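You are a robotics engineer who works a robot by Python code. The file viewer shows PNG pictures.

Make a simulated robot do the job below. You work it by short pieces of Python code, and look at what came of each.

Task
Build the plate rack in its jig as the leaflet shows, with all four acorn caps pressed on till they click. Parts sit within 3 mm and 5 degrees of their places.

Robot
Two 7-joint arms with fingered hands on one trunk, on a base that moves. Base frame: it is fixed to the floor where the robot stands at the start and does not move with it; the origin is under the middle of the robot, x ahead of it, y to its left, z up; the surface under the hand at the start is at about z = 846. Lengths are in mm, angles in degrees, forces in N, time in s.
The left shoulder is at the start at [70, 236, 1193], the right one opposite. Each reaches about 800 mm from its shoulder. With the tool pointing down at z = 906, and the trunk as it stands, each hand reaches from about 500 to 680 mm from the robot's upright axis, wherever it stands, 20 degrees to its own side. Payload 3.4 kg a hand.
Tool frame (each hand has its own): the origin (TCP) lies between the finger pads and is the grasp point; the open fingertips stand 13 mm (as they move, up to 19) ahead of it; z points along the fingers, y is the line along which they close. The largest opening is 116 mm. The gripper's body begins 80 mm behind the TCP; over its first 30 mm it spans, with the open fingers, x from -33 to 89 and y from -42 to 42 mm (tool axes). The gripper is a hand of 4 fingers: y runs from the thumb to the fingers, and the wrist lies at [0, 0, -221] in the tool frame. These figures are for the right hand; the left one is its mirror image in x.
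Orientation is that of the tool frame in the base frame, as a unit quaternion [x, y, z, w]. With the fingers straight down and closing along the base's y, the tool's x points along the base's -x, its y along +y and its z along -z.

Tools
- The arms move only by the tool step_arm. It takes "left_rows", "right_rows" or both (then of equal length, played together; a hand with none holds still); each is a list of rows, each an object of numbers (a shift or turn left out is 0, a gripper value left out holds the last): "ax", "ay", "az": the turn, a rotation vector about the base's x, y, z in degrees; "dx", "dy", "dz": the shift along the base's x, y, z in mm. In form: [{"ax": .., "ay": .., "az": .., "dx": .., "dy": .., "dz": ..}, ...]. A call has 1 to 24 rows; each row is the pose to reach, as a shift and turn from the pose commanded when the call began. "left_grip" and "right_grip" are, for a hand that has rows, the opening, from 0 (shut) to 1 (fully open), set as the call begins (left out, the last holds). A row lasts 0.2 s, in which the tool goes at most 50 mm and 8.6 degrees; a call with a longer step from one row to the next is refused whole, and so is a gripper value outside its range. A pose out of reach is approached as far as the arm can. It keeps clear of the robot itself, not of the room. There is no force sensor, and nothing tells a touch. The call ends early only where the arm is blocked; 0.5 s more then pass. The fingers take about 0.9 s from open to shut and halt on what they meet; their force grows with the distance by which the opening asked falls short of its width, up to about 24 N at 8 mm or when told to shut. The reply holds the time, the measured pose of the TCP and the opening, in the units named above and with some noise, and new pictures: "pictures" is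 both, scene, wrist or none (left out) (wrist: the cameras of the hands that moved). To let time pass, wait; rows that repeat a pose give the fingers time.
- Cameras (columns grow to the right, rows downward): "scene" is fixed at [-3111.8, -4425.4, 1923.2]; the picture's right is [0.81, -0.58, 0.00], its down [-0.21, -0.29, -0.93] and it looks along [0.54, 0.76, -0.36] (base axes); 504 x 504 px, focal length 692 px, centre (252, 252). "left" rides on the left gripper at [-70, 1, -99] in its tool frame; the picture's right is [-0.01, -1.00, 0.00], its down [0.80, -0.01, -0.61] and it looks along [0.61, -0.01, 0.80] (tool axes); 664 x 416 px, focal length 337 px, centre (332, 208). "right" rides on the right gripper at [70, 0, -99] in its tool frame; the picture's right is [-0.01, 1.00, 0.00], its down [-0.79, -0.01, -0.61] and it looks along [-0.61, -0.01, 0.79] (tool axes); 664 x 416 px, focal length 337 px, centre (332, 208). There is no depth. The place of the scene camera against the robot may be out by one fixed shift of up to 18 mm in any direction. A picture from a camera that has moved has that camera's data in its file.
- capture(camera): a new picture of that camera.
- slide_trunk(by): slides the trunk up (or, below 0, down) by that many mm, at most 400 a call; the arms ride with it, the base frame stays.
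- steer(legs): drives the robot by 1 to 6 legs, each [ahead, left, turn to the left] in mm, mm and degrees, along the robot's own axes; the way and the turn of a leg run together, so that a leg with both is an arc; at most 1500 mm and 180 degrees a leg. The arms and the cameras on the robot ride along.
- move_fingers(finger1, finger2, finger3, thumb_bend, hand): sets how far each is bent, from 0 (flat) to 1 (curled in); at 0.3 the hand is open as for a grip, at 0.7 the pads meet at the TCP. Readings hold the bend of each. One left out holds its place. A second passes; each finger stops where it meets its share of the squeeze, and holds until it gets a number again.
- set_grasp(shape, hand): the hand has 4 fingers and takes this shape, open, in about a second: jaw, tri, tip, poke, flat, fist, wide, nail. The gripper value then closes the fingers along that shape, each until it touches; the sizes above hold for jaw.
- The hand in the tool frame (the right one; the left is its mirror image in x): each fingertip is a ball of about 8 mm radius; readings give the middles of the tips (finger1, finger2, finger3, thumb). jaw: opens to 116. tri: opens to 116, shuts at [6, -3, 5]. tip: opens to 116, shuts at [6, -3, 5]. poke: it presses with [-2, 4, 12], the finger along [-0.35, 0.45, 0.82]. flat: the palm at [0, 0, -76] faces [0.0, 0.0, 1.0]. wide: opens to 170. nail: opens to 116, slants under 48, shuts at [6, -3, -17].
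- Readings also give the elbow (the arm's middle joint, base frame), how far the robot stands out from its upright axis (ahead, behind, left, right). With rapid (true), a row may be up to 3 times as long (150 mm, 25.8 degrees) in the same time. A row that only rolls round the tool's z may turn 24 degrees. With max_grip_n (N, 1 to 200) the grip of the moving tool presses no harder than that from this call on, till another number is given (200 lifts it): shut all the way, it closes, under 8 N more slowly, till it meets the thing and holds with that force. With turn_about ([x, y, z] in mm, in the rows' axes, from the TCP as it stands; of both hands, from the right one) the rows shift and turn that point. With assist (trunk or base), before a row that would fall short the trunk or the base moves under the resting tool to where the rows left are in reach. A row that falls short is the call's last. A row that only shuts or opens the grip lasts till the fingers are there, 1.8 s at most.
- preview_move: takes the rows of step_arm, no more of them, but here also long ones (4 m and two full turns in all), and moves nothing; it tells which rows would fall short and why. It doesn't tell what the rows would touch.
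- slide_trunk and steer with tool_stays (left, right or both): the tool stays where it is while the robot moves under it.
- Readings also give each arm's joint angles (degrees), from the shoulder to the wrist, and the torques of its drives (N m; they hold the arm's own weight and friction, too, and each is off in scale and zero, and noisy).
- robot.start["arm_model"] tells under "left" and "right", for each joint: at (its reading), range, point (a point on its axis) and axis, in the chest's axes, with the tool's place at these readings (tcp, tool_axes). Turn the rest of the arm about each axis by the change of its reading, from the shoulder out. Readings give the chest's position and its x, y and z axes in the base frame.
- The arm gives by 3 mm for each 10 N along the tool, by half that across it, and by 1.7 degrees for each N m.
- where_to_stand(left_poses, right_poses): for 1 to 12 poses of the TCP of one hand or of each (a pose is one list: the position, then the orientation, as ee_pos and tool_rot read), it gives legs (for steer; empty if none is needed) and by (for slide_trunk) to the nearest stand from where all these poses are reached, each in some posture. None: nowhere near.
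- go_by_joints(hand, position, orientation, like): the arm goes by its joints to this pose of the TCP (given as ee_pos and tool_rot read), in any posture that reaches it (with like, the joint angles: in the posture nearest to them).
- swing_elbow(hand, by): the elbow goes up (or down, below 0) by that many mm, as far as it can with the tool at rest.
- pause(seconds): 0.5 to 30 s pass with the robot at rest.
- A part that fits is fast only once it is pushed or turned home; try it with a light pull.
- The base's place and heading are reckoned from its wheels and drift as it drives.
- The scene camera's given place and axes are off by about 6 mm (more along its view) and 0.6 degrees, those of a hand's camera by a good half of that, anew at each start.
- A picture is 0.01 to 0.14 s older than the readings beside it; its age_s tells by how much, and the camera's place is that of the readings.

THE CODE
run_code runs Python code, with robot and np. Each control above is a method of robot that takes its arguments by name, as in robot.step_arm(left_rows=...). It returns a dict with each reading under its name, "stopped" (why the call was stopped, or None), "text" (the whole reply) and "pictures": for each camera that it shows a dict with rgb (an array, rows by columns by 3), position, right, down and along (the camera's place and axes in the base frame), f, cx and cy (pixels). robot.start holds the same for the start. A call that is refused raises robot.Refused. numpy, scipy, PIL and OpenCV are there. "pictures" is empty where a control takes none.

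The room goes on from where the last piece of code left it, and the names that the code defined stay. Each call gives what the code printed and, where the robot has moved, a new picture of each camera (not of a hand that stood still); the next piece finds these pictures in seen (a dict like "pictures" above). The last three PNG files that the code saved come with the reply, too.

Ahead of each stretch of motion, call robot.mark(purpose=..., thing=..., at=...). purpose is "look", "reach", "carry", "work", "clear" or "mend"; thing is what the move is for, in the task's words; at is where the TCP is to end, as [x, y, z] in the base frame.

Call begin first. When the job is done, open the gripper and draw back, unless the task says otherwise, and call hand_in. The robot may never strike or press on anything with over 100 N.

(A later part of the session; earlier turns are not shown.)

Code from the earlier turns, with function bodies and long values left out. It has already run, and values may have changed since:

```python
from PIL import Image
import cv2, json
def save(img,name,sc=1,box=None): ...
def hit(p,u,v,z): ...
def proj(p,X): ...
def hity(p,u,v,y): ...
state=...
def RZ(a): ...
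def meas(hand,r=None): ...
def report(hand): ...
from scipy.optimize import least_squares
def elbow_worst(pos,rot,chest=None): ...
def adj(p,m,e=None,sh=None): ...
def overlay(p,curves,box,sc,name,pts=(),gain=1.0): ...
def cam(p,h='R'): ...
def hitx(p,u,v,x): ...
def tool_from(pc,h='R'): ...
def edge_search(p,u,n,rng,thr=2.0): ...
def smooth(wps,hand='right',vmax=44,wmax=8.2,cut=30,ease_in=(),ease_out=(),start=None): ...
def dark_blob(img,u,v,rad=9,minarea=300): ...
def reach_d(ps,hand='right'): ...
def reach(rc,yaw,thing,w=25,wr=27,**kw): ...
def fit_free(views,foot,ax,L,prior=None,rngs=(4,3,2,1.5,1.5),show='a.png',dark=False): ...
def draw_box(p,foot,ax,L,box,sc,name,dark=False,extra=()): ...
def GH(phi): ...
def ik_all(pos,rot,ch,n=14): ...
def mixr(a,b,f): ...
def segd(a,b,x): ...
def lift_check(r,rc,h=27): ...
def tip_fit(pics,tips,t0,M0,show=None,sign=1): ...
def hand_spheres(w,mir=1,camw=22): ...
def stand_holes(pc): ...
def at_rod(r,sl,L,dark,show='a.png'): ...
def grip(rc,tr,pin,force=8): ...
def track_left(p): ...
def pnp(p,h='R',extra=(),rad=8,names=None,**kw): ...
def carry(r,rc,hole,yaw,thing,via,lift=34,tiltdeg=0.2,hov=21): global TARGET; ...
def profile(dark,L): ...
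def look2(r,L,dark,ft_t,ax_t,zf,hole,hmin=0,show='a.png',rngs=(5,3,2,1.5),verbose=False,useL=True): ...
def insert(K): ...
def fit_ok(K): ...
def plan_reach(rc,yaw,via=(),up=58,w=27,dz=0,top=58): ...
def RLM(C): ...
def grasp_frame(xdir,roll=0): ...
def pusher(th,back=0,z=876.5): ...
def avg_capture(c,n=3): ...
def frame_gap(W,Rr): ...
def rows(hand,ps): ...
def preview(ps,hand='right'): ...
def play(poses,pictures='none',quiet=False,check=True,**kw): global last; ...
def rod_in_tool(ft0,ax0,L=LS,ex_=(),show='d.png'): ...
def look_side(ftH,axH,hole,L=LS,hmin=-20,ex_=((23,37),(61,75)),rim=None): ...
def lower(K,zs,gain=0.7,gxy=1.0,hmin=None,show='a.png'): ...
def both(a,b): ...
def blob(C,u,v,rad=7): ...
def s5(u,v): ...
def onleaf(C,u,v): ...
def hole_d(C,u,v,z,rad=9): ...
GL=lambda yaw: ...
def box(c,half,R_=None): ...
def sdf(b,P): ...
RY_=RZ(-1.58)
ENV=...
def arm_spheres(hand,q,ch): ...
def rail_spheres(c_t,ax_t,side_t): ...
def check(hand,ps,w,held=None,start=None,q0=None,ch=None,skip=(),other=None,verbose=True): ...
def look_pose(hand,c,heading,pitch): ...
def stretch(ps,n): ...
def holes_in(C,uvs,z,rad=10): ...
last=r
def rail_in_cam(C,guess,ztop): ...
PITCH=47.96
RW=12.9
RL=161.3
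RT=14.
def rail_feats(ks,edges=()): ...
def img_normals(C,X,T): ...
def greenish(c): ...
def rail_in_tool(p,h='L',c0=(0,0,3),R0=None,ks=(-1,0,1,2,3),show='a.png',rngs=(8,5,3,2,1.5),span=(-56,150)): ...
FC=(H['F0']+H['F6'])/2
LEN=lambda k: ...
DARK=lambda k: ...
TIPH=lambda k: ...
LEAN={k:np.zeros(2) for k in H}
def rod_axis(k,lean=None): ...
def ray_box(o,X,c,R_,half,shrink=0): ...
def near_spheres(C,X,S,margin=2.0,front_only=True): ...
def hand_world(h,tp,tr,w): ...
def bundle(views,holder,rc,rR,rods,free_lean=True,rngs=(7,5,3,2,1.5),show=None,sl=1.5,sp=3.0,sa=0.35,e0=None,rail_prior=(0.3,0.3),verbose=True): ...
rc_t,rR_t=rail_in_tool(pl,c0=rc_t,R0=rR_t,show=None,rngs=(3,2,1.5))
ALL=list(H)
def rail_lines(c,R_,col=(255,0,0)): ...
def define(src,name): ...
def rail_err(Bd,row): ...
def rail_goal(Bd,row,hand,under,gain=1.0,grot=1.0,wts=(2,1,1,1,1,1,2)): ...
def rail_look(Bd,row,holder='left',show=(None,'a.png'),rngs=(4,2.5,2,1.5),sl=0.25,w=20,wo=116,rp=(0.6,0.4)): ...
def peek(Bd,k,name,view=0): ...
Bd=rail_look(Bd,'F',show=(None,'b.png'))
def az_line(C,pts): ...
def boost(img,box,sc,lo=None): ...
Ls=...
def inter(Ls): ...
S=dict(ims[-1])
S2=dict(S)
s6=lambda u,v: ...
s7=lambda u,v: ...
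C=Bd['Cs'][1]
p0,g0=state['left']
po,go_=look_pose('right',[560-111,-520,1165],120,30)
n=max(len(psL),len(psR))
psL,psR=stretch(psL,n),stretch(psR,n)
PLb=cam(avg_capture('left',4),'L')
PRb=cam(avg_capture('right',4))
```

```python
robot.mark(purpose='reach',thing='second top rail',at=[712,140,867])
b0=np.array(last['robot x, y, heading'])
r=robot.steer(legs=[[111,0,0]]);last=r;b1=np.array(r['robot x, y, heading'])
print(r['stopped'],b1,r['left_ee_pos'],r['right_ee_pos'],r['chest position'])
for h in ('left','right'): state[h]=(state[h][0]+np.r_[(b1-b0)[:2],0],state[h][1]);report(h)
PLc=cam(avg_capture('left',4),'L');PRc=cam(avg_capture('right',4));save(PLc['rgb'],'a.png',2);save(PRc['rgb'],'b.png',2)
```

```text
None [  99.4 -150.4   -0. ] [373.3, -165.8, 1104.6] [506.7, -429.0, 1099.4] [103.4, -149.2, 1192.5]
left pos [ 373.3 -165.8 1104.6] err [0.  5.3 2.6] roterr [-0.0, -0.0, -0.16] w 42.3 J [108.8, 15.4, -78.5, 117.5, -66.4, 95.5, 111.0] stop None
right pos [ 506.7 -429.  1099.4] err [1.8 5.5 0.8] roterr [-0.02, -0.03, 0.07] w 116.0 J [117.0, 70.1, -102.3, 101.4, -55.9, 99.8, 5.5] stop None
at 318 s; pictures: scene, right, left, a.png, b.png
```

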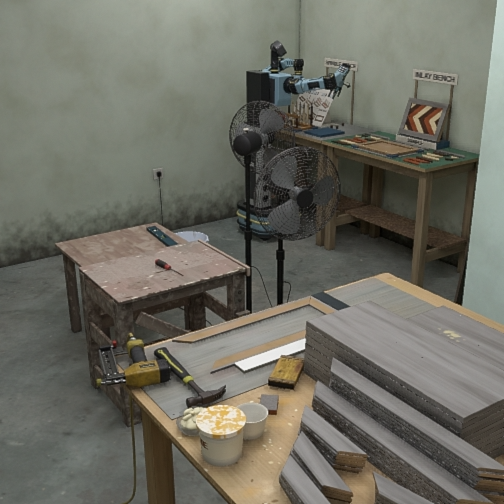

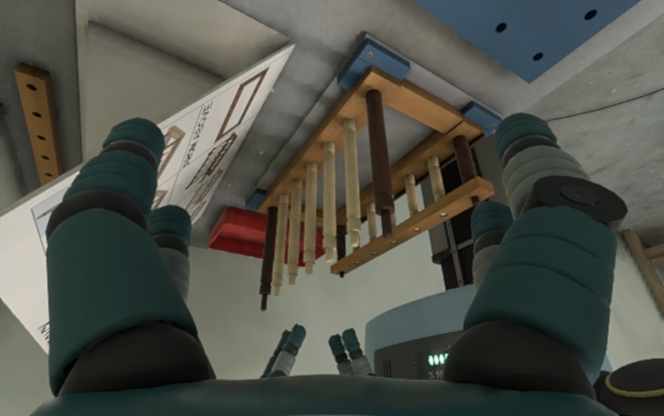

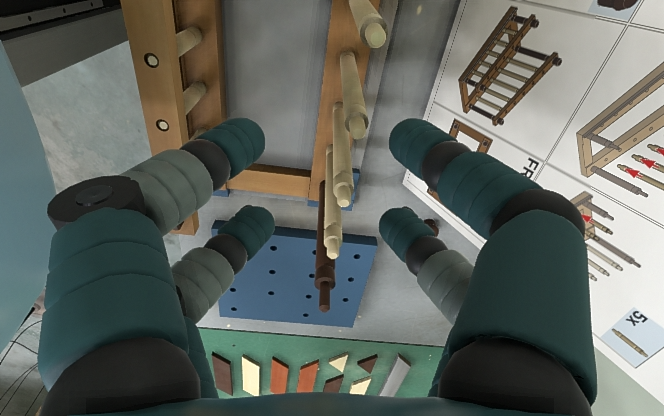

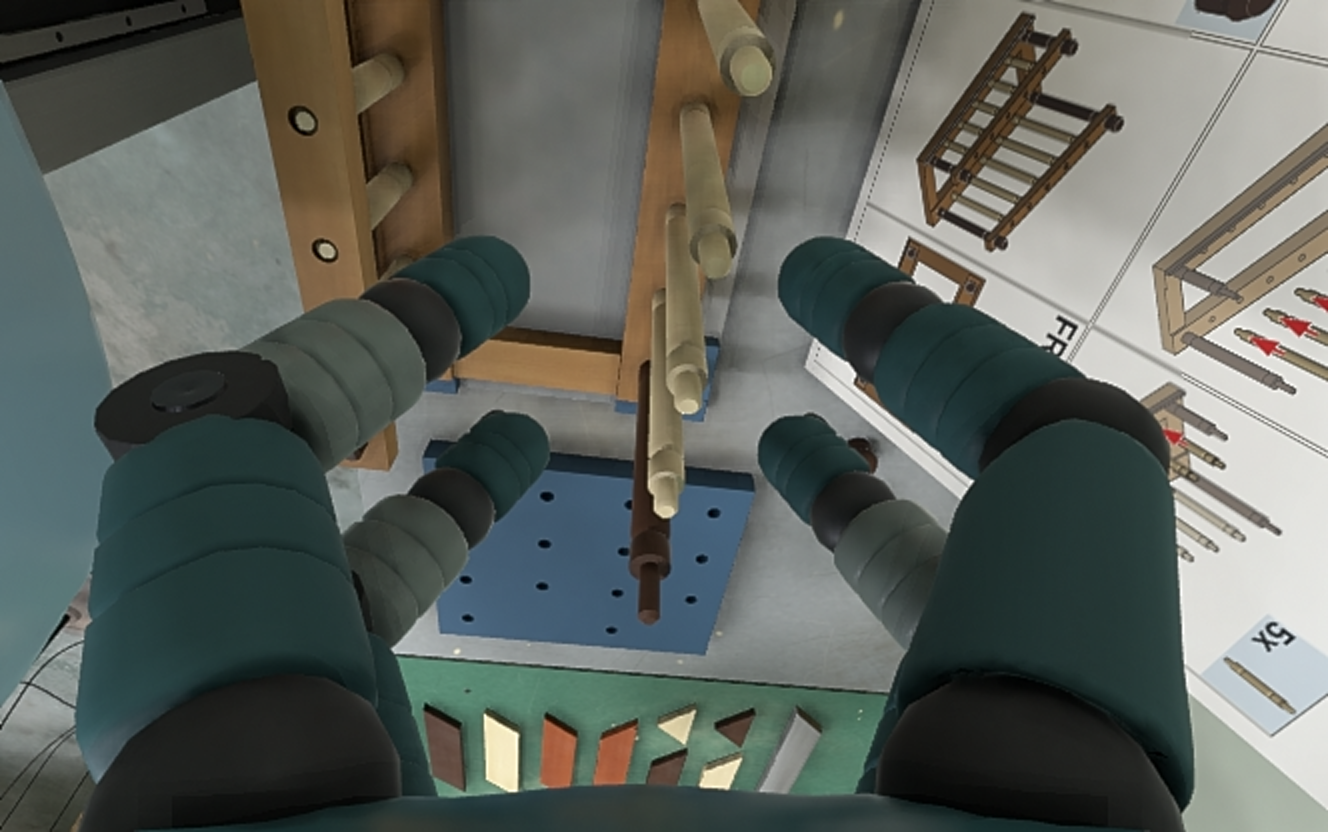

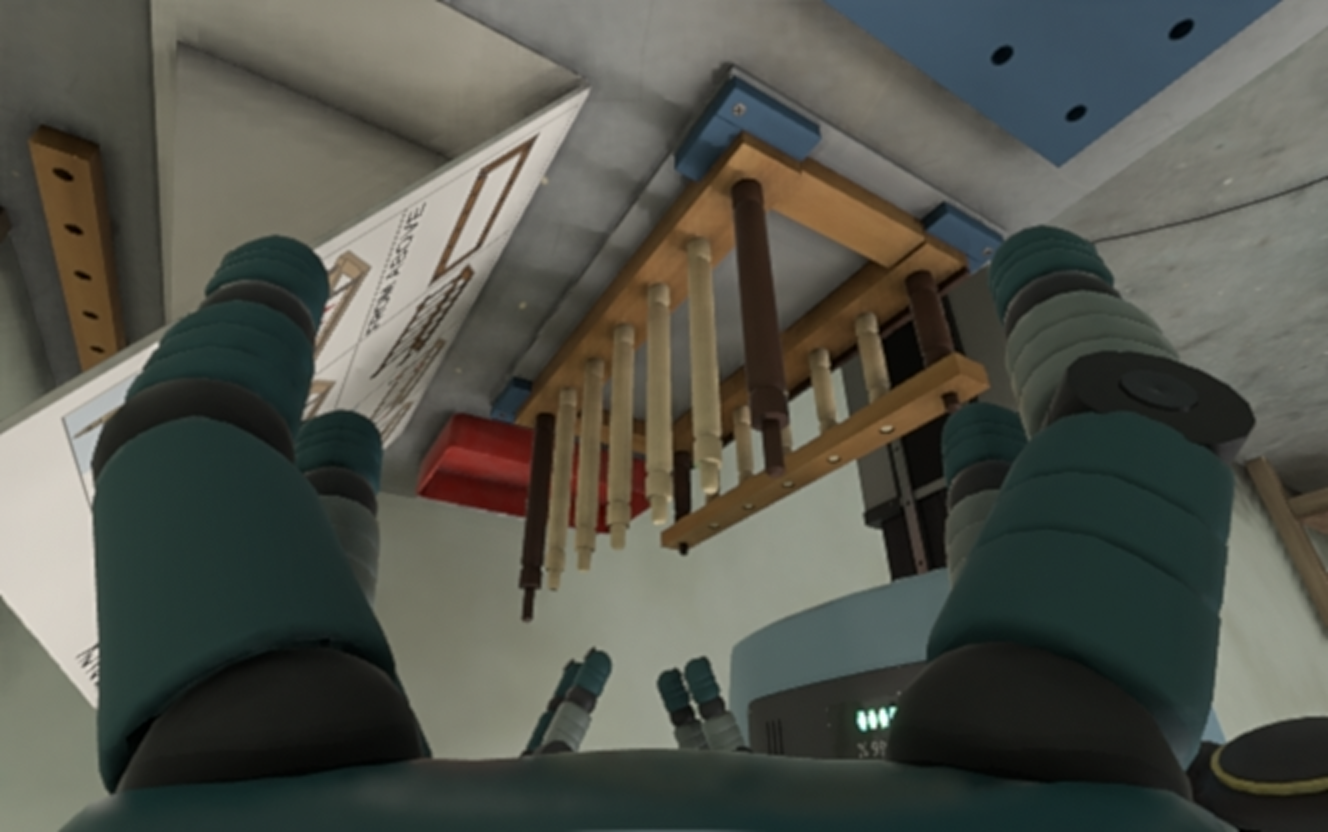

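```python
state['left']=(meas('left')[0]-[-1.7,2.7,1.6],state['left'][1]);state['right']=(meas('right')[0]-[-0.3,1.1,0.7],state['right'][1])
for k in ALL: LEAN[k]=np.zeros(2)
ROW='B';VB=[dict(C=PLc,h='L',w=42,rail=False),dict(C=PRc,h='R',w=116,rail=False),dict(C=PLb,h='L',w=42,rail=False),dict(C=PRb,h='R',w=116,rail=False)]
B0_=bundle(VB,0,rc_t,rR_t,ALL,rngs=(7,4,2.5),sl=0.6)
B0_=bundle(VB,0,rc_t,rR_t,ALL,rngs=(2.5,2,1.5,1.3),sl=1.2,e0=B0_['E'],show=('a.png','b.png','c.png',None))
for k in ALL[:7]: print(k,B0_['lean'][k].round(2),B0_['sd'][k].round(2))
C=B0_['Cs'][1];print(holes_in(C,[(31.5,87),(36.5,115),(41,137),(45,157.5),(48.5,174.5)],852,6))
```

```text
E [[-0.95, 2.11, -1.16, -0.3, -0.17, 0.01], [-1.55, 0.11, 1.16, -0.06, -0.05, -0.02], [-1.5, 2.71, -1.5, -0.28, -0.08, 0.14], [1.63, -2.78, -2.53, 0.1, 0.14, 0.04]] bias [[-0.08, 0.2, -0.0], [0.06, -0.23, 0.0], [-0.12, 0.17, 0.0], [0.08, -0.12, 0.0]] pts 20
E [[-0.94, 2.3, -1.33, -0.33, -0.16, 0.02], [-1.7, 0.0, 1.38, -0.04, -0.09, -0.02], [-1.57, 2.86, -1.6, -0.3, -0.07, 0.16], [1.79, -3.09, -2.78, 0.17, 0.14, 0.08]] bias [[-0.03, 0.17, -0.0], [0.06, -0.28, -0.0], [-0.11, 0.15, -0.0], [0.1, -0.16, 0.0]] pts 20
B0 [-1.3  2.8] [0.3 0.8]
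B1 [-0.6  2. ] [0.4 0.7]
B2 [-0.6  0.8] [0.2 0.2]
B3 [-0.2  0.7] [0.2 0.2]
B4 [0.1 0.4] [0.2 0.3]
B5 [-0.1 -0.5] [0.2 0.4]
B6 [ 0.1 -0.6] [0.2 0.3]
[[ 722.2 -128.6  852. ]
 [ 723.6  -80.5  852. ]
 [ 725.1  -32.2  852. ]
 [ 726.4   16.   852. ]
 [ 727.6   64.2  852. ]]
at 318 s; pictures: a.png, b.png, c.png
```

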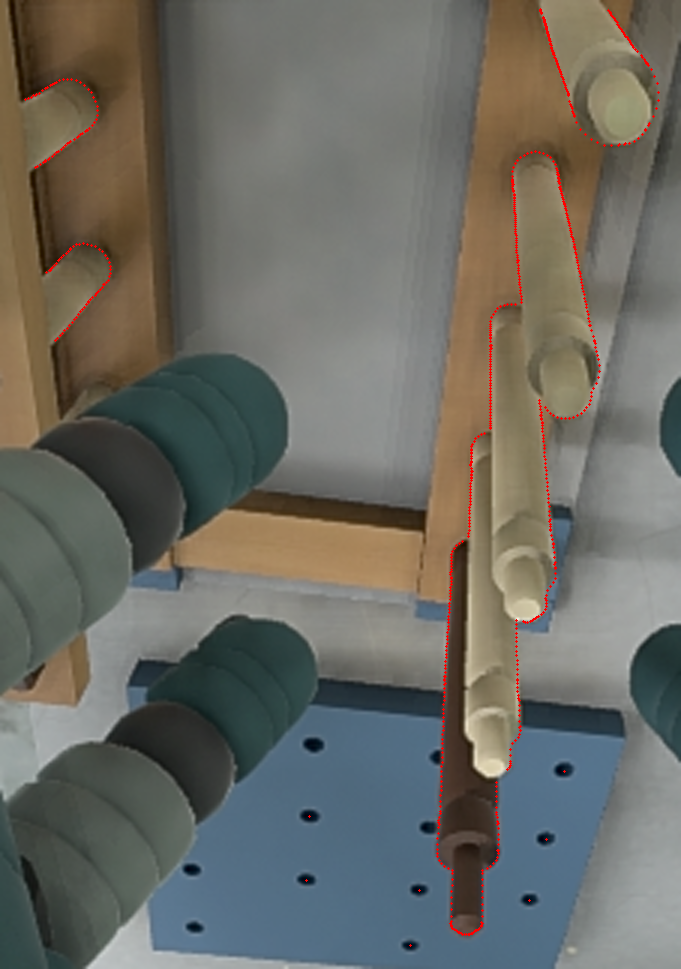

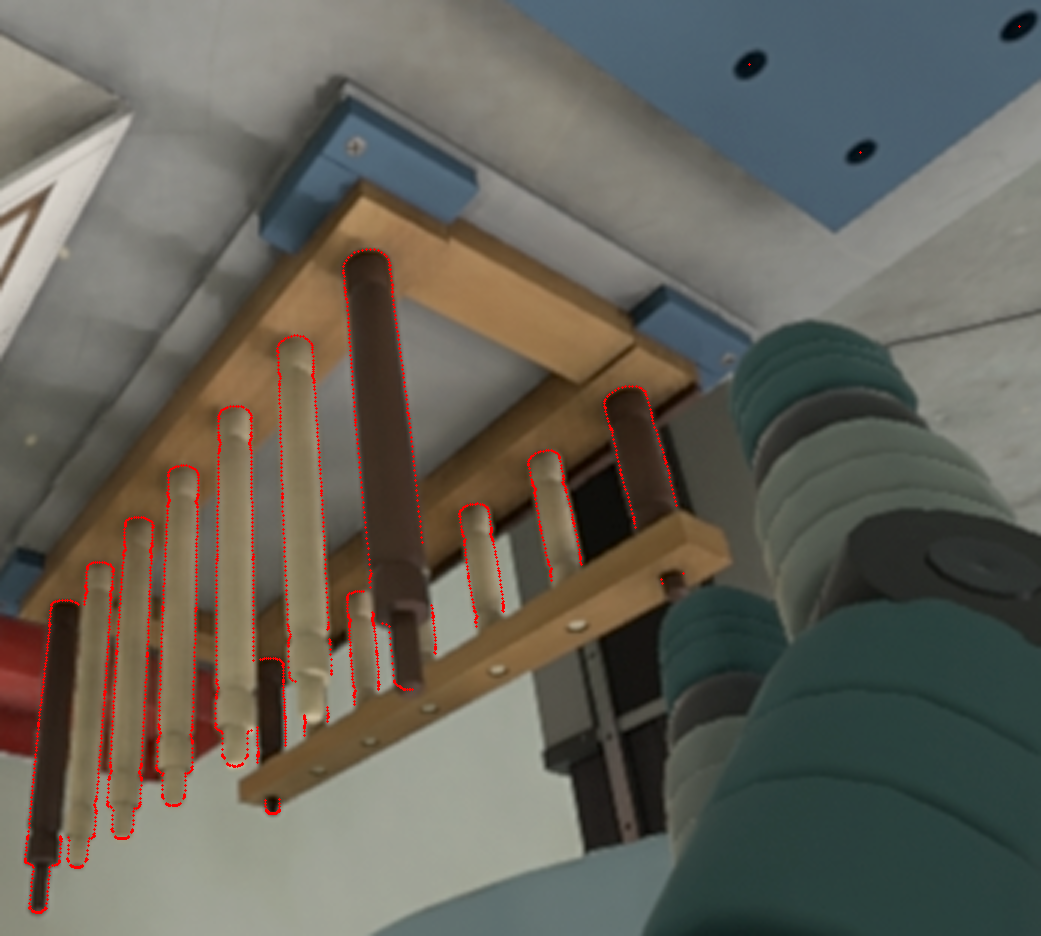

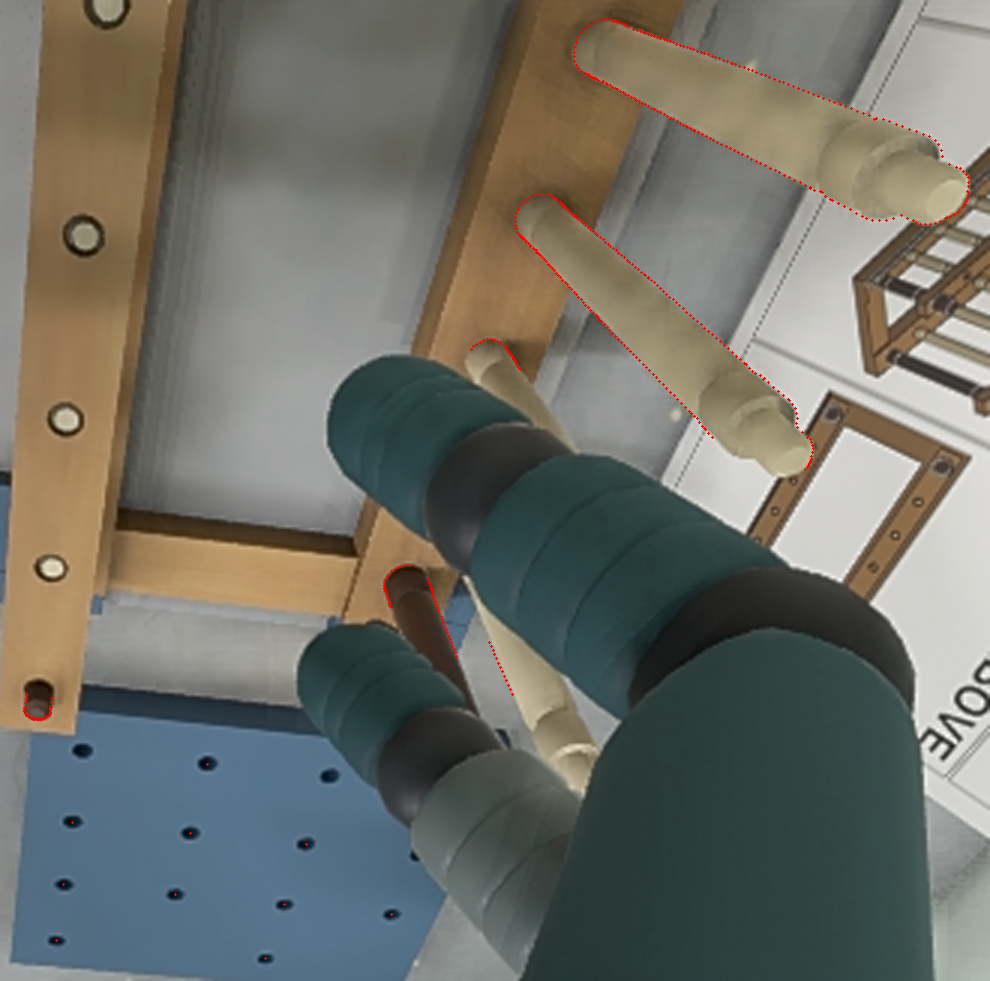

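```python
ENV['rail2']=box([727.4,13,845],[RW,RL,7],RY_)
gS=GL(178.42)
wps=[([430,-140,1128],GL(108)),([560,-50,1146],GL(135)),([680,90,1146],GL(166)),([706,158,1090],gS),([708,152,980],gS),([709,146,915],gS)]
ps=smooth(wps,hand='left',ease_in=(12,24,34),ease_out=(30,20,12,5),cut=40,vmax=42,wmax=7.5)
c=check('left',ps,42,skip=('table',));print(np.array(check.Q).max(0).round(),max(elbow_worst(p,g)[0][1] for p,g in ps),reach_d(ps,'left'),preview(ps,'left'))
q_=check.Q[-1]
sl_ps=[(np.array(p,float),gS) for p in [(712,140,880),(712,140,866),(700,190,866),(689,256,866)]]
check('left',sl_ps,16,start=ps[-1],q0=q_,skip=('table','rail2'));print([elbow_worst(p,g) for p,g in sl_ps])
```

```text
left 20 rows; ik err 0.0 q [87.0, 33.0, -98.0, 52.0, -86.0, 82.0, 107.0] 
   [(('hand', 'leaflet'), (13.2, [693, 125, 1117])), (('arm', 'wallB'), (24.2, [709, 146, 915])), (('arm', 'leaflet'), (29.4, [709, 146, 915])), (('hand', 'wallB'), (32.0, [709, 146, 915])), (('hand', 'cap4'), (43.1, [709, 146, 915]))]
[110.  35. -79. 115. -66. 106. 111.] 219.72155227783938 (358, 549) True
left 4 rows; ik err 0.0 q [82.0, 41.0, -98.0, 45.0, -85.0, 76.0, 92.0] 
   [(('arm', 'leaflet'), (8.9, [712, 140, 866])), (('hand', 'cap4'), (9.6, [700, 190, 866])), (('hand', 'wallL'), (10.9, [689, 256, 866])), (('arm', 'wallB'), (21.1, [712, 140, 866])), (('hand', 'foot'), (23.1, [712, 140, 866]))]
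[(array([ 419.1,  199.6, 1150.5]), np.float64(551.165038804168)), (array([ 419.6,  195.6, 1144. ]), np.float64(553.6613585938611)), (array([ 404.9,  225.5, 1145.8]), np.float64(548.9248582456437)), (array([ 392.3,  245.6, 1147.4]), np.float64(554.5391780568799))]
at 318 s; pictures: scene
```

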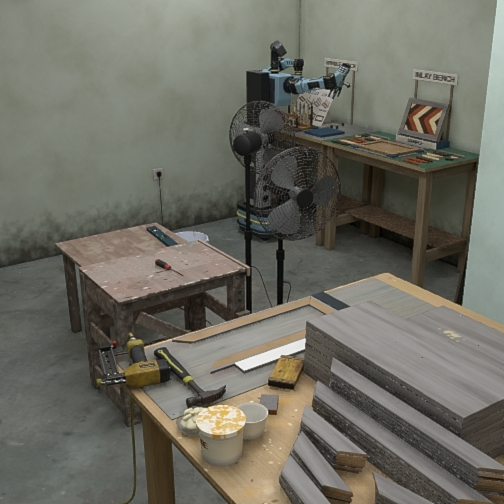

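```python
wps=[([430,-140,1130],GL(108)),([560,-45,1150],GL(135)),([682,105,1152],GL(166)),([704,178,1105],gS),([708,168,985],gS),([710,148,915],gS)]
ps=smooth(wps,hand='left',ease_in=(12,24,34),ease_out=(30,20,12,5),cut=40,vmax=42,wmax=7.5)
c=check('left',ps,42,skip=('table',));assert c>18
robot.mark(purpose='reach',thing='second top rail',at=[712,140,867])
r=play({'left':ps},pictures='wrist');print(r['left_elbow'])
PL5=cam(avg_capture('left',4),'L');save(PL5['rgb'],'a.png',2)
```

```text
left 21 rows; ik err 0.0 q [87.0, 33.0, -97.0, 51.0, -86.0, 82.0, 106.0] 
   [(('hand', 'leaflet'), (23.0, [692, 137, 1131])), (('arm', 'wallB'), (23.3, [710, 148, 915])), (('arm', 'leaflet'), (31.0, [710, 148, 915])), (('hand', 'wallB'), (31.1, [710, 148, 915])), (('hand', 'cap4'), (44.1, [710, 148, 915]))]
left pos [708.1 152.1 915.3] err [-1.9  4.1  0.3] roterr [0.0, 0.11, -0.25] w 42.3 J [88.0, 34.3, -98.5, 52.9, -85.7, 81.3, 106.7] stop None
[411.0, 217.6, 1178.5]
at 324 s; pictures: scene, left, a.png
```

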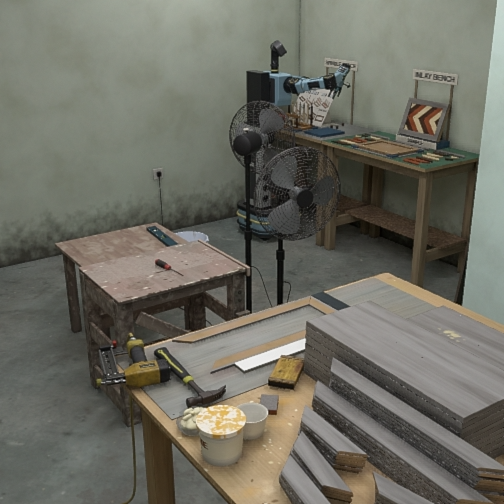

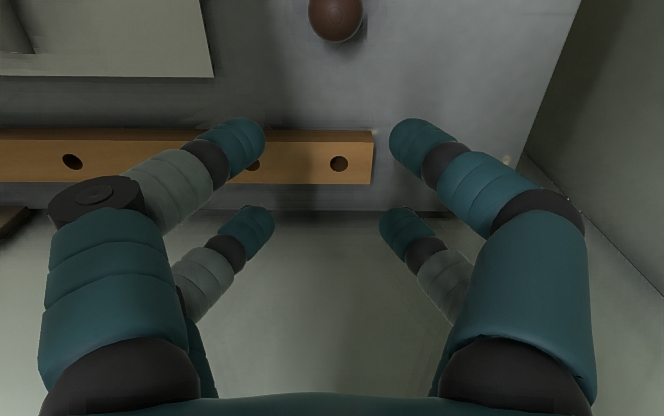

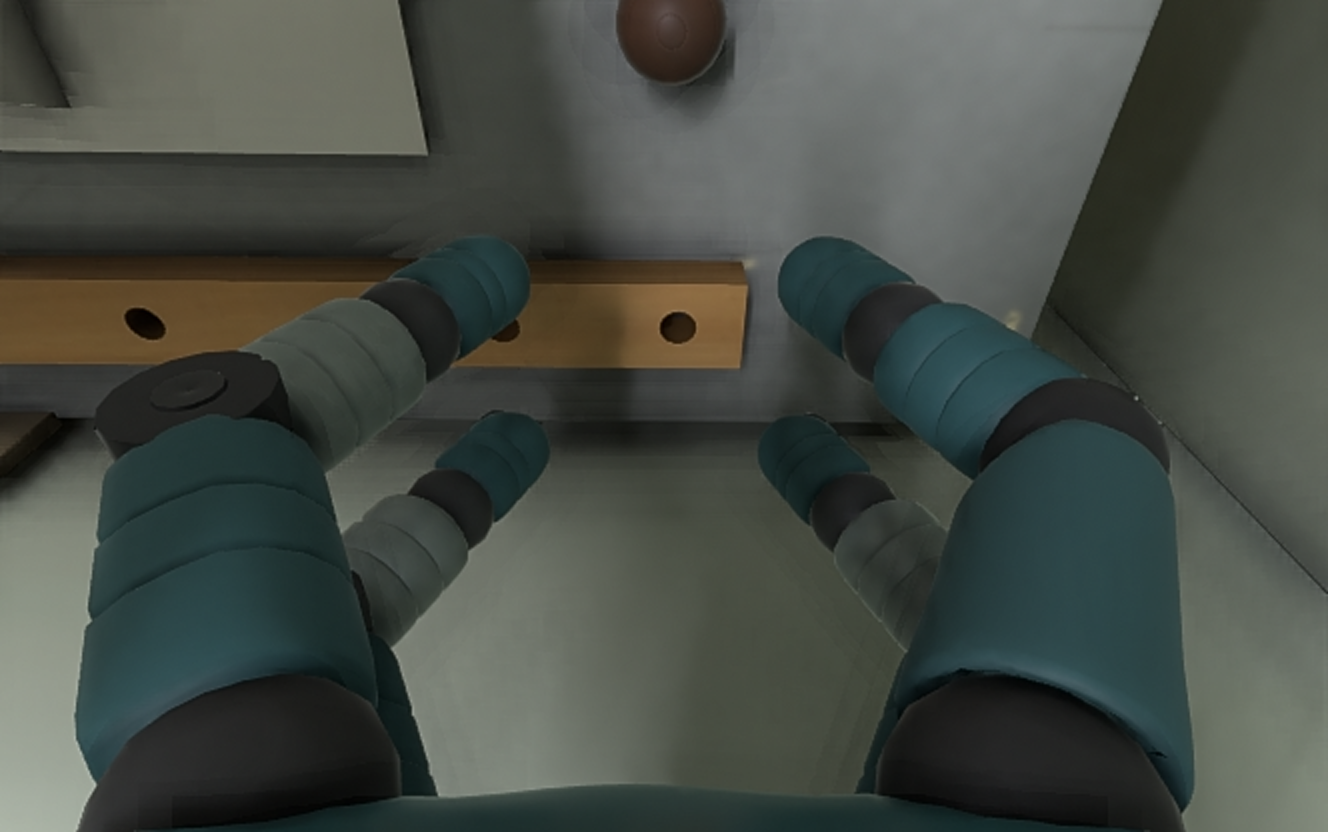

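```python
C=PL5
P=holes_in(C,[(339,163.5),(72.5,161.5)],852,15);L_=np.linalg.norm(P[0]-P[1]);zt=C['position'][2]-(C['position'][2]-852)*3*PITCH/L_;P=holes_in(C,[(339,163.5),(72.5,161.5)],zt,15);print(P,zt,np.degrees(np.arctan2(*(P[0]-P[1])[:2])))
zc=C['position'][2]-105.7;T1,T2=hit(C,327,141,zc),hit(C,326.5,225,zc);print('tips mid',T1,T2)
print('cap',hit(C,335.5,12,zt+3.5),'foot corner',hit(C,213.5,77,zt-9),'table back',hit(C,330,211,zt-14),'table left',hit(C,560,50,zt-14))
Ls.append(az_line(C,[(1065/2,320/2),(1200/2,463/2),(1322/2,590/2)]));print(np.degrees(Ls[-1][1]),inter(Ls),inter(Ls[1:]),inter([Ls[1],Ls[3]]))
print(tool_from(C,'L')[0]-state['left'][0])
```

```text
[[730.5 155.6 851.5]
 [726.3  11.8 851.5]] 851.5480109988415 1.6569033313523127
tips mid [690.  150.6 906.4] [727.5 149.4 906.4]
cap [658.  154.5 855. ] foot corner [686.   95.  842.5] table back [773.6 149.8 837.5] table left [678.1 262.4 837.5]
[49.5 49.3 49.3] [782.2 322.1] [784.4 322.9] [784.3 323. ]
[-2.5  2.6 -1.1]
at 324 s; pictures: none, as the robot has not moved
```

```python
ENV['cap4']=box([657,154.5,851.5],[9.5,9.5,13.5]);ENV['wallB']=box([778+50,150,1200],[50,1500,1200],RY_)
p0,g0=state['left'];pc=p0+[2.6,-9.4,-46.9]   # tips just touch the flat top
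ps=[(p0+(pc-p0)*[min(1,f*1.5),min(1,f*1.5),f],g0) for f in (0.15,0.4,0.65,0.85,0.95)]+[(pc,g0),(pc-[0,0,2.2],g0)]
check('left',ps,16,skip=('table','rail2'))
tq0=np.array(last['left_joint torques'])
r=play({'left':ps},left_grip=16/116,pictures='wrist');print(np.array(r['left_joint torques'])-tq0,r['left_fingertips'],r['left_elbow'])
PL6=cam(avg_capture('left',4),'L');save(PL6['rgb'],'a.png',2)
```

```text
left 7 rows; ik err 0.0 q [82.0, 29.0, -99.0, 45.0, -86.0, 76.0, 105.0] 
   [(('arm', 'leaflet'), (7.5, [713, 139, 866])), (('hand', 'cap4'), (19.9, [713, 139, 866])), (('hand', 'foot'), (22.1, [713, 139, 866])), (('arm', 'wallB'), (22.9, [713, 139, 875])), (('hand', 'wallB'), (30.7, [713, 139, 875]))]
left pos [710.6 140.9 867.3] err [-2.   2.3  1.4] roterr [-0.0, -0.0, -0.25] w 14.9 J [83.0, 30.5, -98.8, 47.9, -86.3, 76.6, 105.7] stop None
[-2.1  1.1 -0.9 -0.2  0.   0.  -0. ] [[-19.3, 16.3, 4.5], [19.2, 15.5, 4.3], [19.0, -15.6, 4.4], [-18.8, -15.5, 4.8]] [418.3, 200.7, 1158.3]
at 326 s; pictures: scene, left, a.png
```

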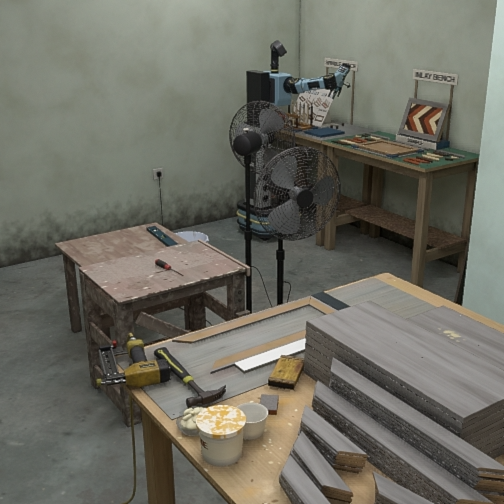

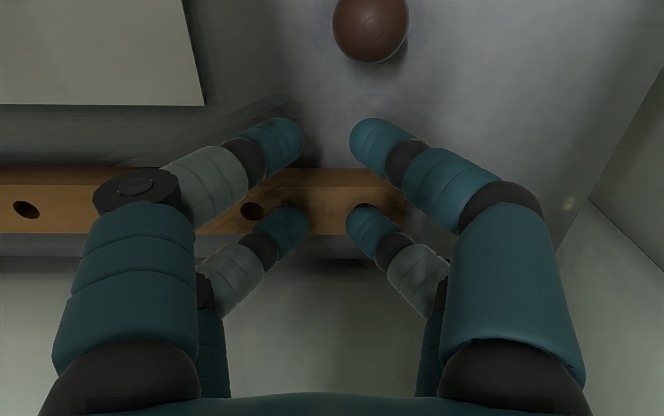

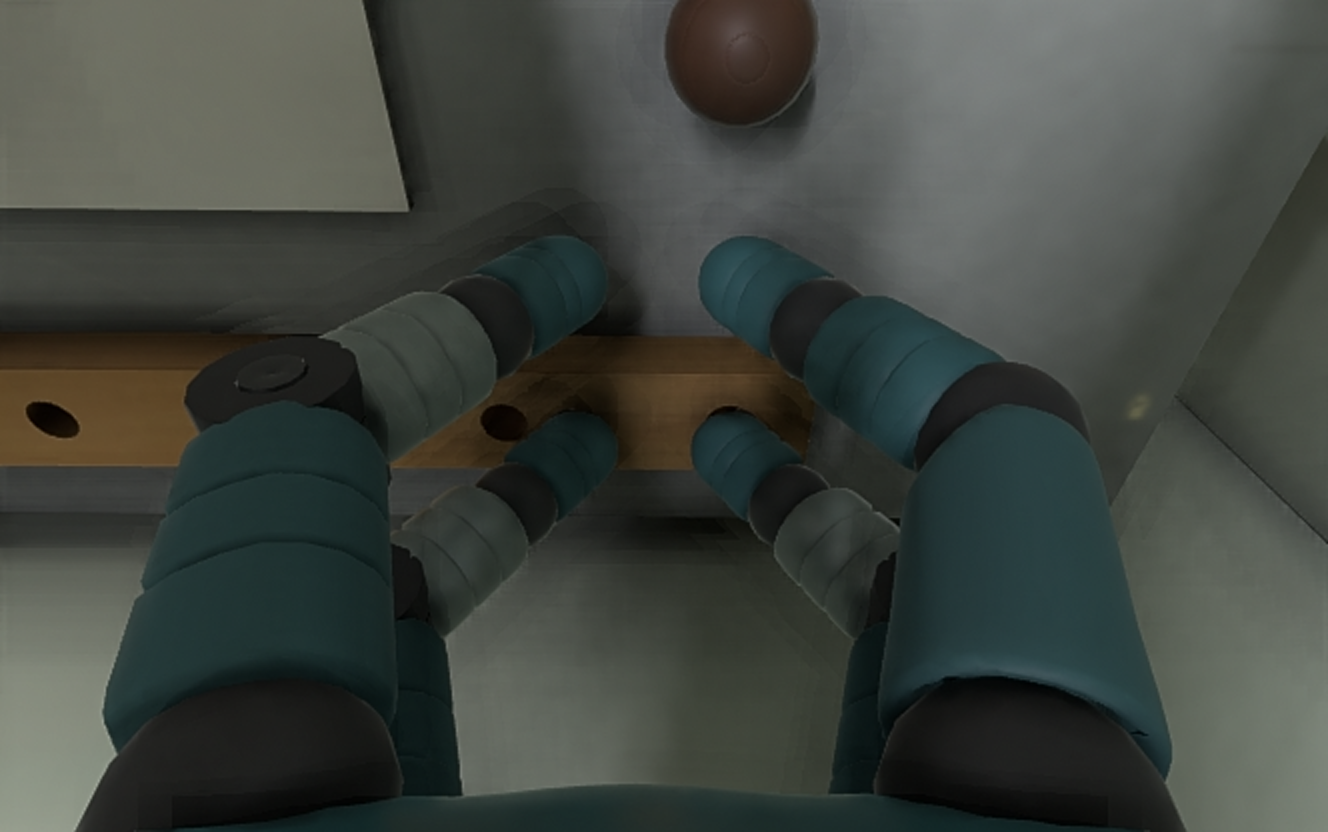

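```python
C=PL6
def cam_height(C,uvs,n,rad=18):
    P=holes_in(C,uvs,852,rad);return (C['position'][2]-852)*n*PITCH/np.linalg.norm(P[0]-P[1])
b=dark_blob(C['rgb'],252,211.5,13,150);b2=dark_blob(C['rgb'],26,209.5,18,150);print(b,b2)
P=np.array([hit(C,*b[:2],852),hit(C,*b2[:2],852)]);print((C['position'][2]-852)*2*PITCH/np.linalg.norm(P[0]-P[1]),P)
```

```text
(np.float64(255.0940770670121), np.float64(214.1359005202229), np.float64(23.94466204704652)) (np.float64(26.270855498267725), np.float64(209.88191204954035), np.float64(20.788427601485235))
112.56260834877064 [[731.6 107.1 852. ]
 [727.5   9.4 852. ]]
at 326 s; pictures: none, as the robot has not moved
```

```python
p0,g0=state['left'];tq0=np.array(last['left_joint torques']);pS=p0-[0,0,2.5]
robot.mark(purpose='work',thing='second top rail',at=(pS+[-23,114,0]).tolist())
ps=[(pS+d,g0) for d in ([0,0,0],[0,4,0],[-1,12,0],[-3,23,0],[-6,35,0],[-9,46,0])]
r=play({'left':ps},pictures='wrist');print(np.array(r['left_joint torques'])-tq0,r['left_fingertips'],r['left_elbow'])
PL7=cam(avg_capture('left',4),'L');save(PL7['rgb'],'a.png',2)
PR7=cam(avg_capture('right',4));save(np.clip(PR7['rgb']*1.5,0,255).astype(np.uint8),'b.png',5,(0,20,150,220))
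```

```text
left pos [702.2 185.6 869.5] err [-1.4  1.   6.1] roterr [-0.23, -0.23, -0.02] w 15.5 J [82.7, 36.2, -98.3, 49.2, -85.9, 76.1, 101.2] stop None
[-3.   1.2 -2.3 -1.4 -0.9  0.4  0. ] [[-19.3, 16.3, 4.5], [19.2, 17.7, 5.8], [19.0, -15.6, 4.4], [-18.8, -15.5, 4.8]] [404.8, 227.5, 1160.5]
at 328 s; pictures: scene, left, a.png, b.png
```

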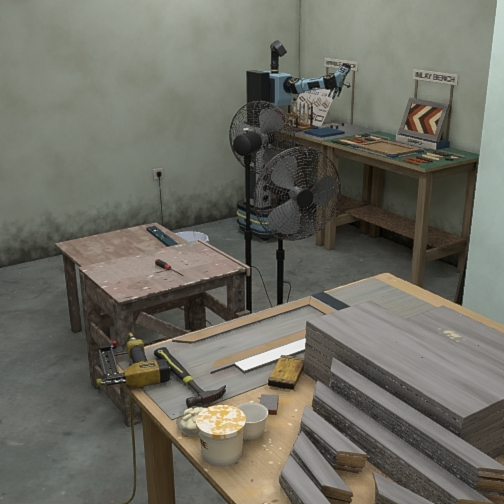

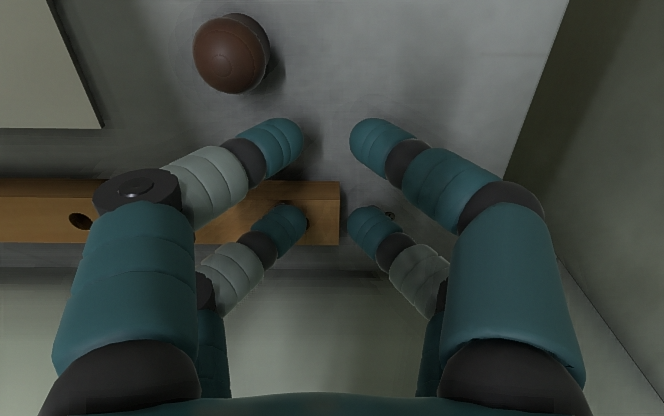

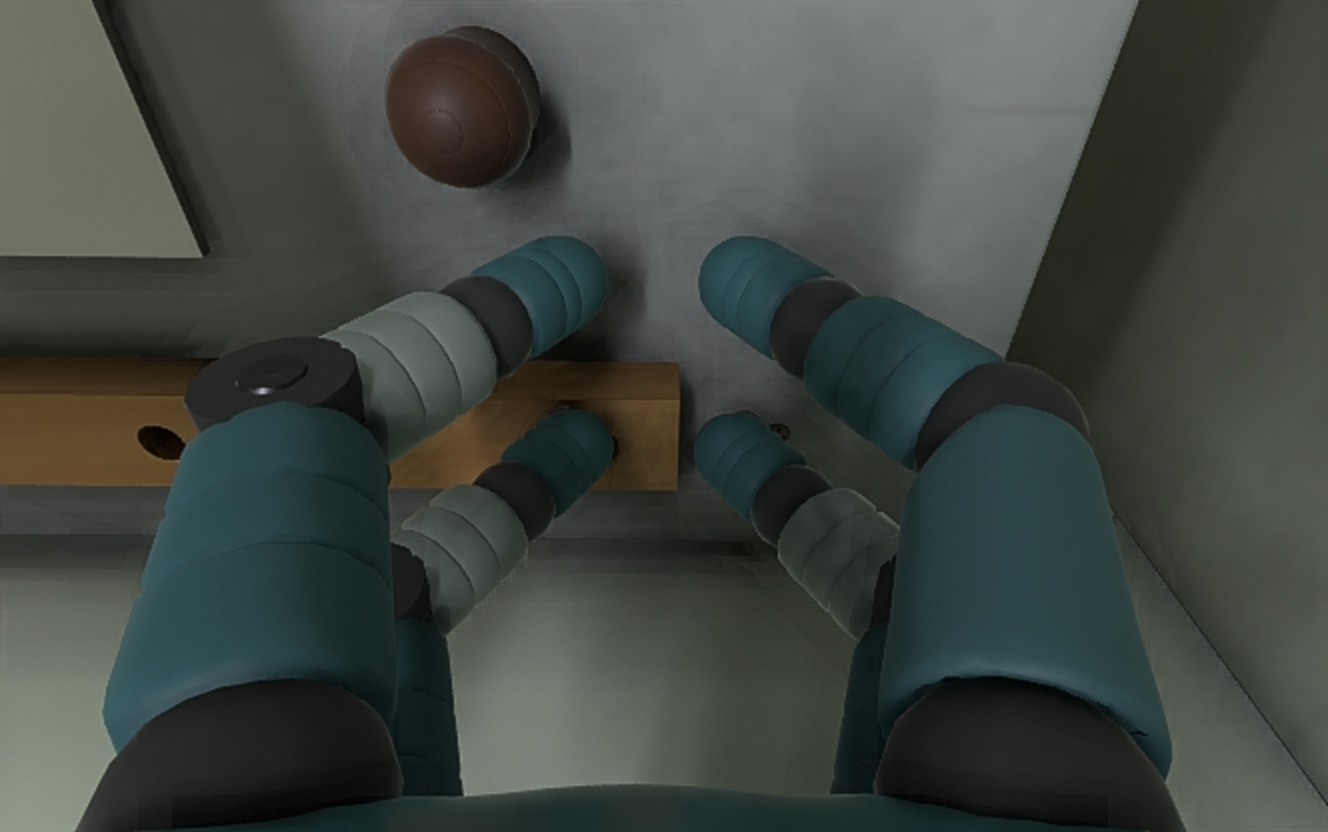

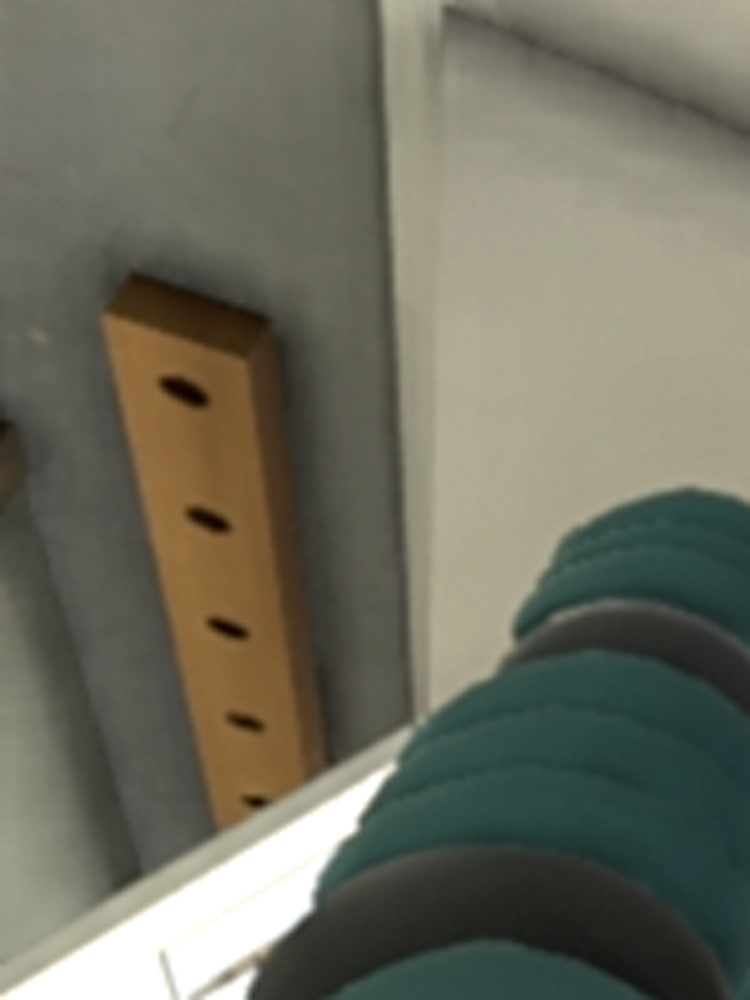

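```python
C=PL7
def fit_lying(C,c,yaw,z,ks,edges,rngs=(10,6,3,2,1.5),show='a.png',fixz=False):
    """a rail that lies level: centre of its top, yaw of its +x axis"""
    X,T,tag=rail_feats(ks,edges);x=np.r_[c[:2],z,yaw]
    for rng in rngs:
        Rm=RZ(x[3]);W=x[:3]+Rm.apply(X);ok=(W-C['position'])@C['along']>30;u,n=img_normals(C,W[ok],Rm.apply(T[ok]));off,w,co,ci=edge_search(C,u,n,rng)
        wood=lambda q:(q[:,0]>q[:,2]*1.2)&(q[:,0]>q[:,1]*1.08)
        w=w*~greenish(co)*~greenish(ci)*(u[:,1]<390)*np.where(tag[ok]==0,wood(co)|wood(ci),wood(co)|wood(ci))*~near_spheres(C,W[ok],hand_world('L',*tool_from(C,'L'),last['left_gripper_width'])-[0,0,0,2.5],0.5,True);e=u+n*off[:,None]
        def f(y):
            d=((proj(C,y[:3]+RZ(y[3]).apply(X[ok]))-e)*n).sum(1)/(0.25*rng+0.1);return np.r_[0.5*w*np.sign(d)*np.sqrt(np.log1p(d*d)),(y[2]-z)/(0.05 if fixz else 2)]
        x=least_squares(f,x).x
    if show:
        im=overlay(C,[],(0,0,664,416),2,None,gain=1.4)
        for a in proj(C,x[:3]+RZ(x[3]).apply(X[ok]))[w>0]: cv2.circle(im,tuple(np.round(a*2-.5).astype(int).tolist()),1,(255,0,0),-1)
        Image.fromarray(im).save(show)
    return x
def lying_edges(near):  # near: side (+1/-1 in the rail's y) that faces the camera
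    return [([-RL,RW,0],[RL-1,RW,0]),([-RL,-RW,0],[RL-1,-RW,0]),([-RL,near*RW,-RT],[RL-1,near*RW,-RT]),([RL,-RW+1,0],[RL,RW-1,0]),([RL,-RW+1,0],[RL,RW-1,0])]
h3=hit(C,80.5,221,852);print(h3)
x=fit_lying(C,h3+RZ(88.6).apply([-PITCH,0,0]),88.6,852,range(-3,4),lying_edges(1));print(x)
hA,hB=[x[:3]+RZ(x[3]).apply([k*PITCH,0,0]) for k in (3,2)]
zc=C['position'][2]-105.7;T2=hit(C,326.5,225,zc);print(hA,hB,'far tips mid',T2,'cam over top',C['position'][2]-x[2])
print(holes_in(adj(PR7,np.zeros(6),B0_['E'][1]),[(36.7,98),(41.5,124),(45.7,145.5)],852,6))
```

```text
[724.8  74.4 852. ]
[723.8  26.9 852.2  88.5]
[727.6 170.7 852.2] [726.3 122.8 852.2] far tips mid [721.8 182.8 860.3] cam over top 113.79686006337226
[[ 719.  -109.6  852. ]
 [ 720.4  -61.   852. ]
 [ 721.9  -12.5  852. ]]
at 328 s; pictures: a.png
```

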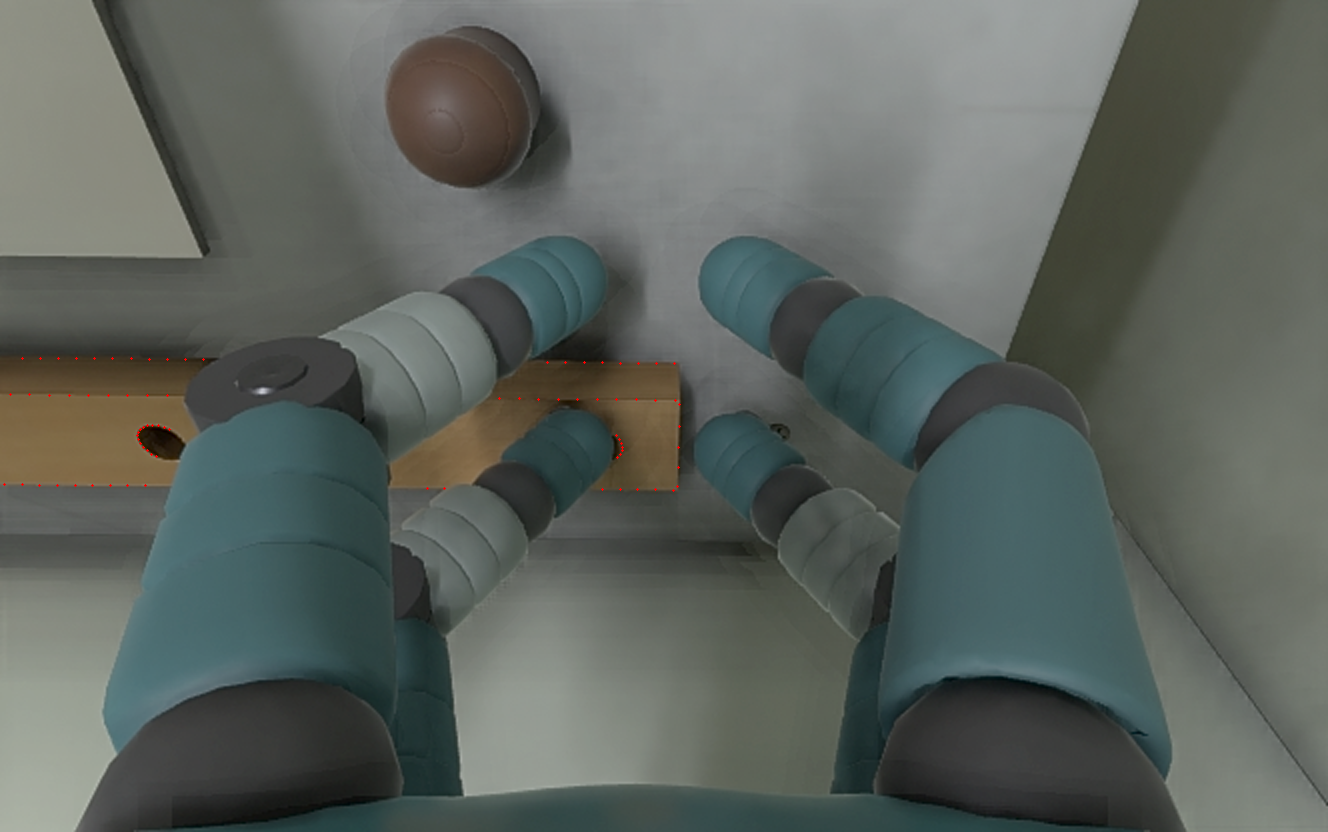

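```python
p0,g0=state['left'];ph=p0+[5.4,-36.5,6.0]
robot.mark(purpose='mend',thing='second top rail',at=(ph-[0,0,6]).tolist())
ps=[(p0+[0,0,7],g0),(p0+[1,-8,11],g0),(p0+[4,-24,11],g0),(ph+[0,1,2],g0),(ph,g0)]
check('left',ps,33,skip=('table','rail2'))
r=play({'left':ps[:1]},quiet=True);r=play({'left':ps[1:]},left_grip=32.8/116,pictures='wrist');print(r['left_fingertips'])
C=PL8=cam(avg_capture('left',4),'L');x=fit_lying(C,x[:3],x[3],852,range(-3,4),lying_edges(1),rngs=(8,5,3,2,1.5))
hA,hB=[x[:3]+RZ(x[3]).apply([k*PITCH,0,0]) for k in (3,2)];zc=C['position'][2]-105.7;T2=hit(C,326.5,225,zc);print(x,(hA+hB)/2-T2,'cam over top',C['position'][2]-x[2])
save(np.clip(C['rgb']*1.5,0,255).astype(np.uint8),'b.png',5,(220,160,440,280))
```

```text
left 5 rows; ik err 0.0 q [83.0, 31.0, -99.0, 47.0, -86.0, 77.0, 105.0] 
   [(('hand', 'cap4'), (10.0, [704, 185, 870])), (('arm', 'leaflet'), (16.4, [709, 148, 869])), (('hand', 'foot'), (24.3, [709, 148, 869])), (('arm', 'wallB'), (26.8, [709, 148, 869])), (('hand', 'wallB'), (34.6, [709, 149, 871]))]
left pos [707.9 152.8 871.7] err [-1.1  4.7  2.3] roterr [0.23, 0.11, -0.14] w 32.4 J [83.2, 32.5, -98.4, 49.5, -86.7, 77.0, 105.3] stop None
[[-18.7, 25.2, 5.1], [19.0, 24.3, 5.2], [19.5, -23.5, 5.0], [-18.8, -24.9, 5.4]]
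[723.7  31.8 852.2  88.3] [  0.4   0.1 -12. ] cam over top 117.65399186383684
at 330 s; pictures: scene, left, a.png, b.png
```

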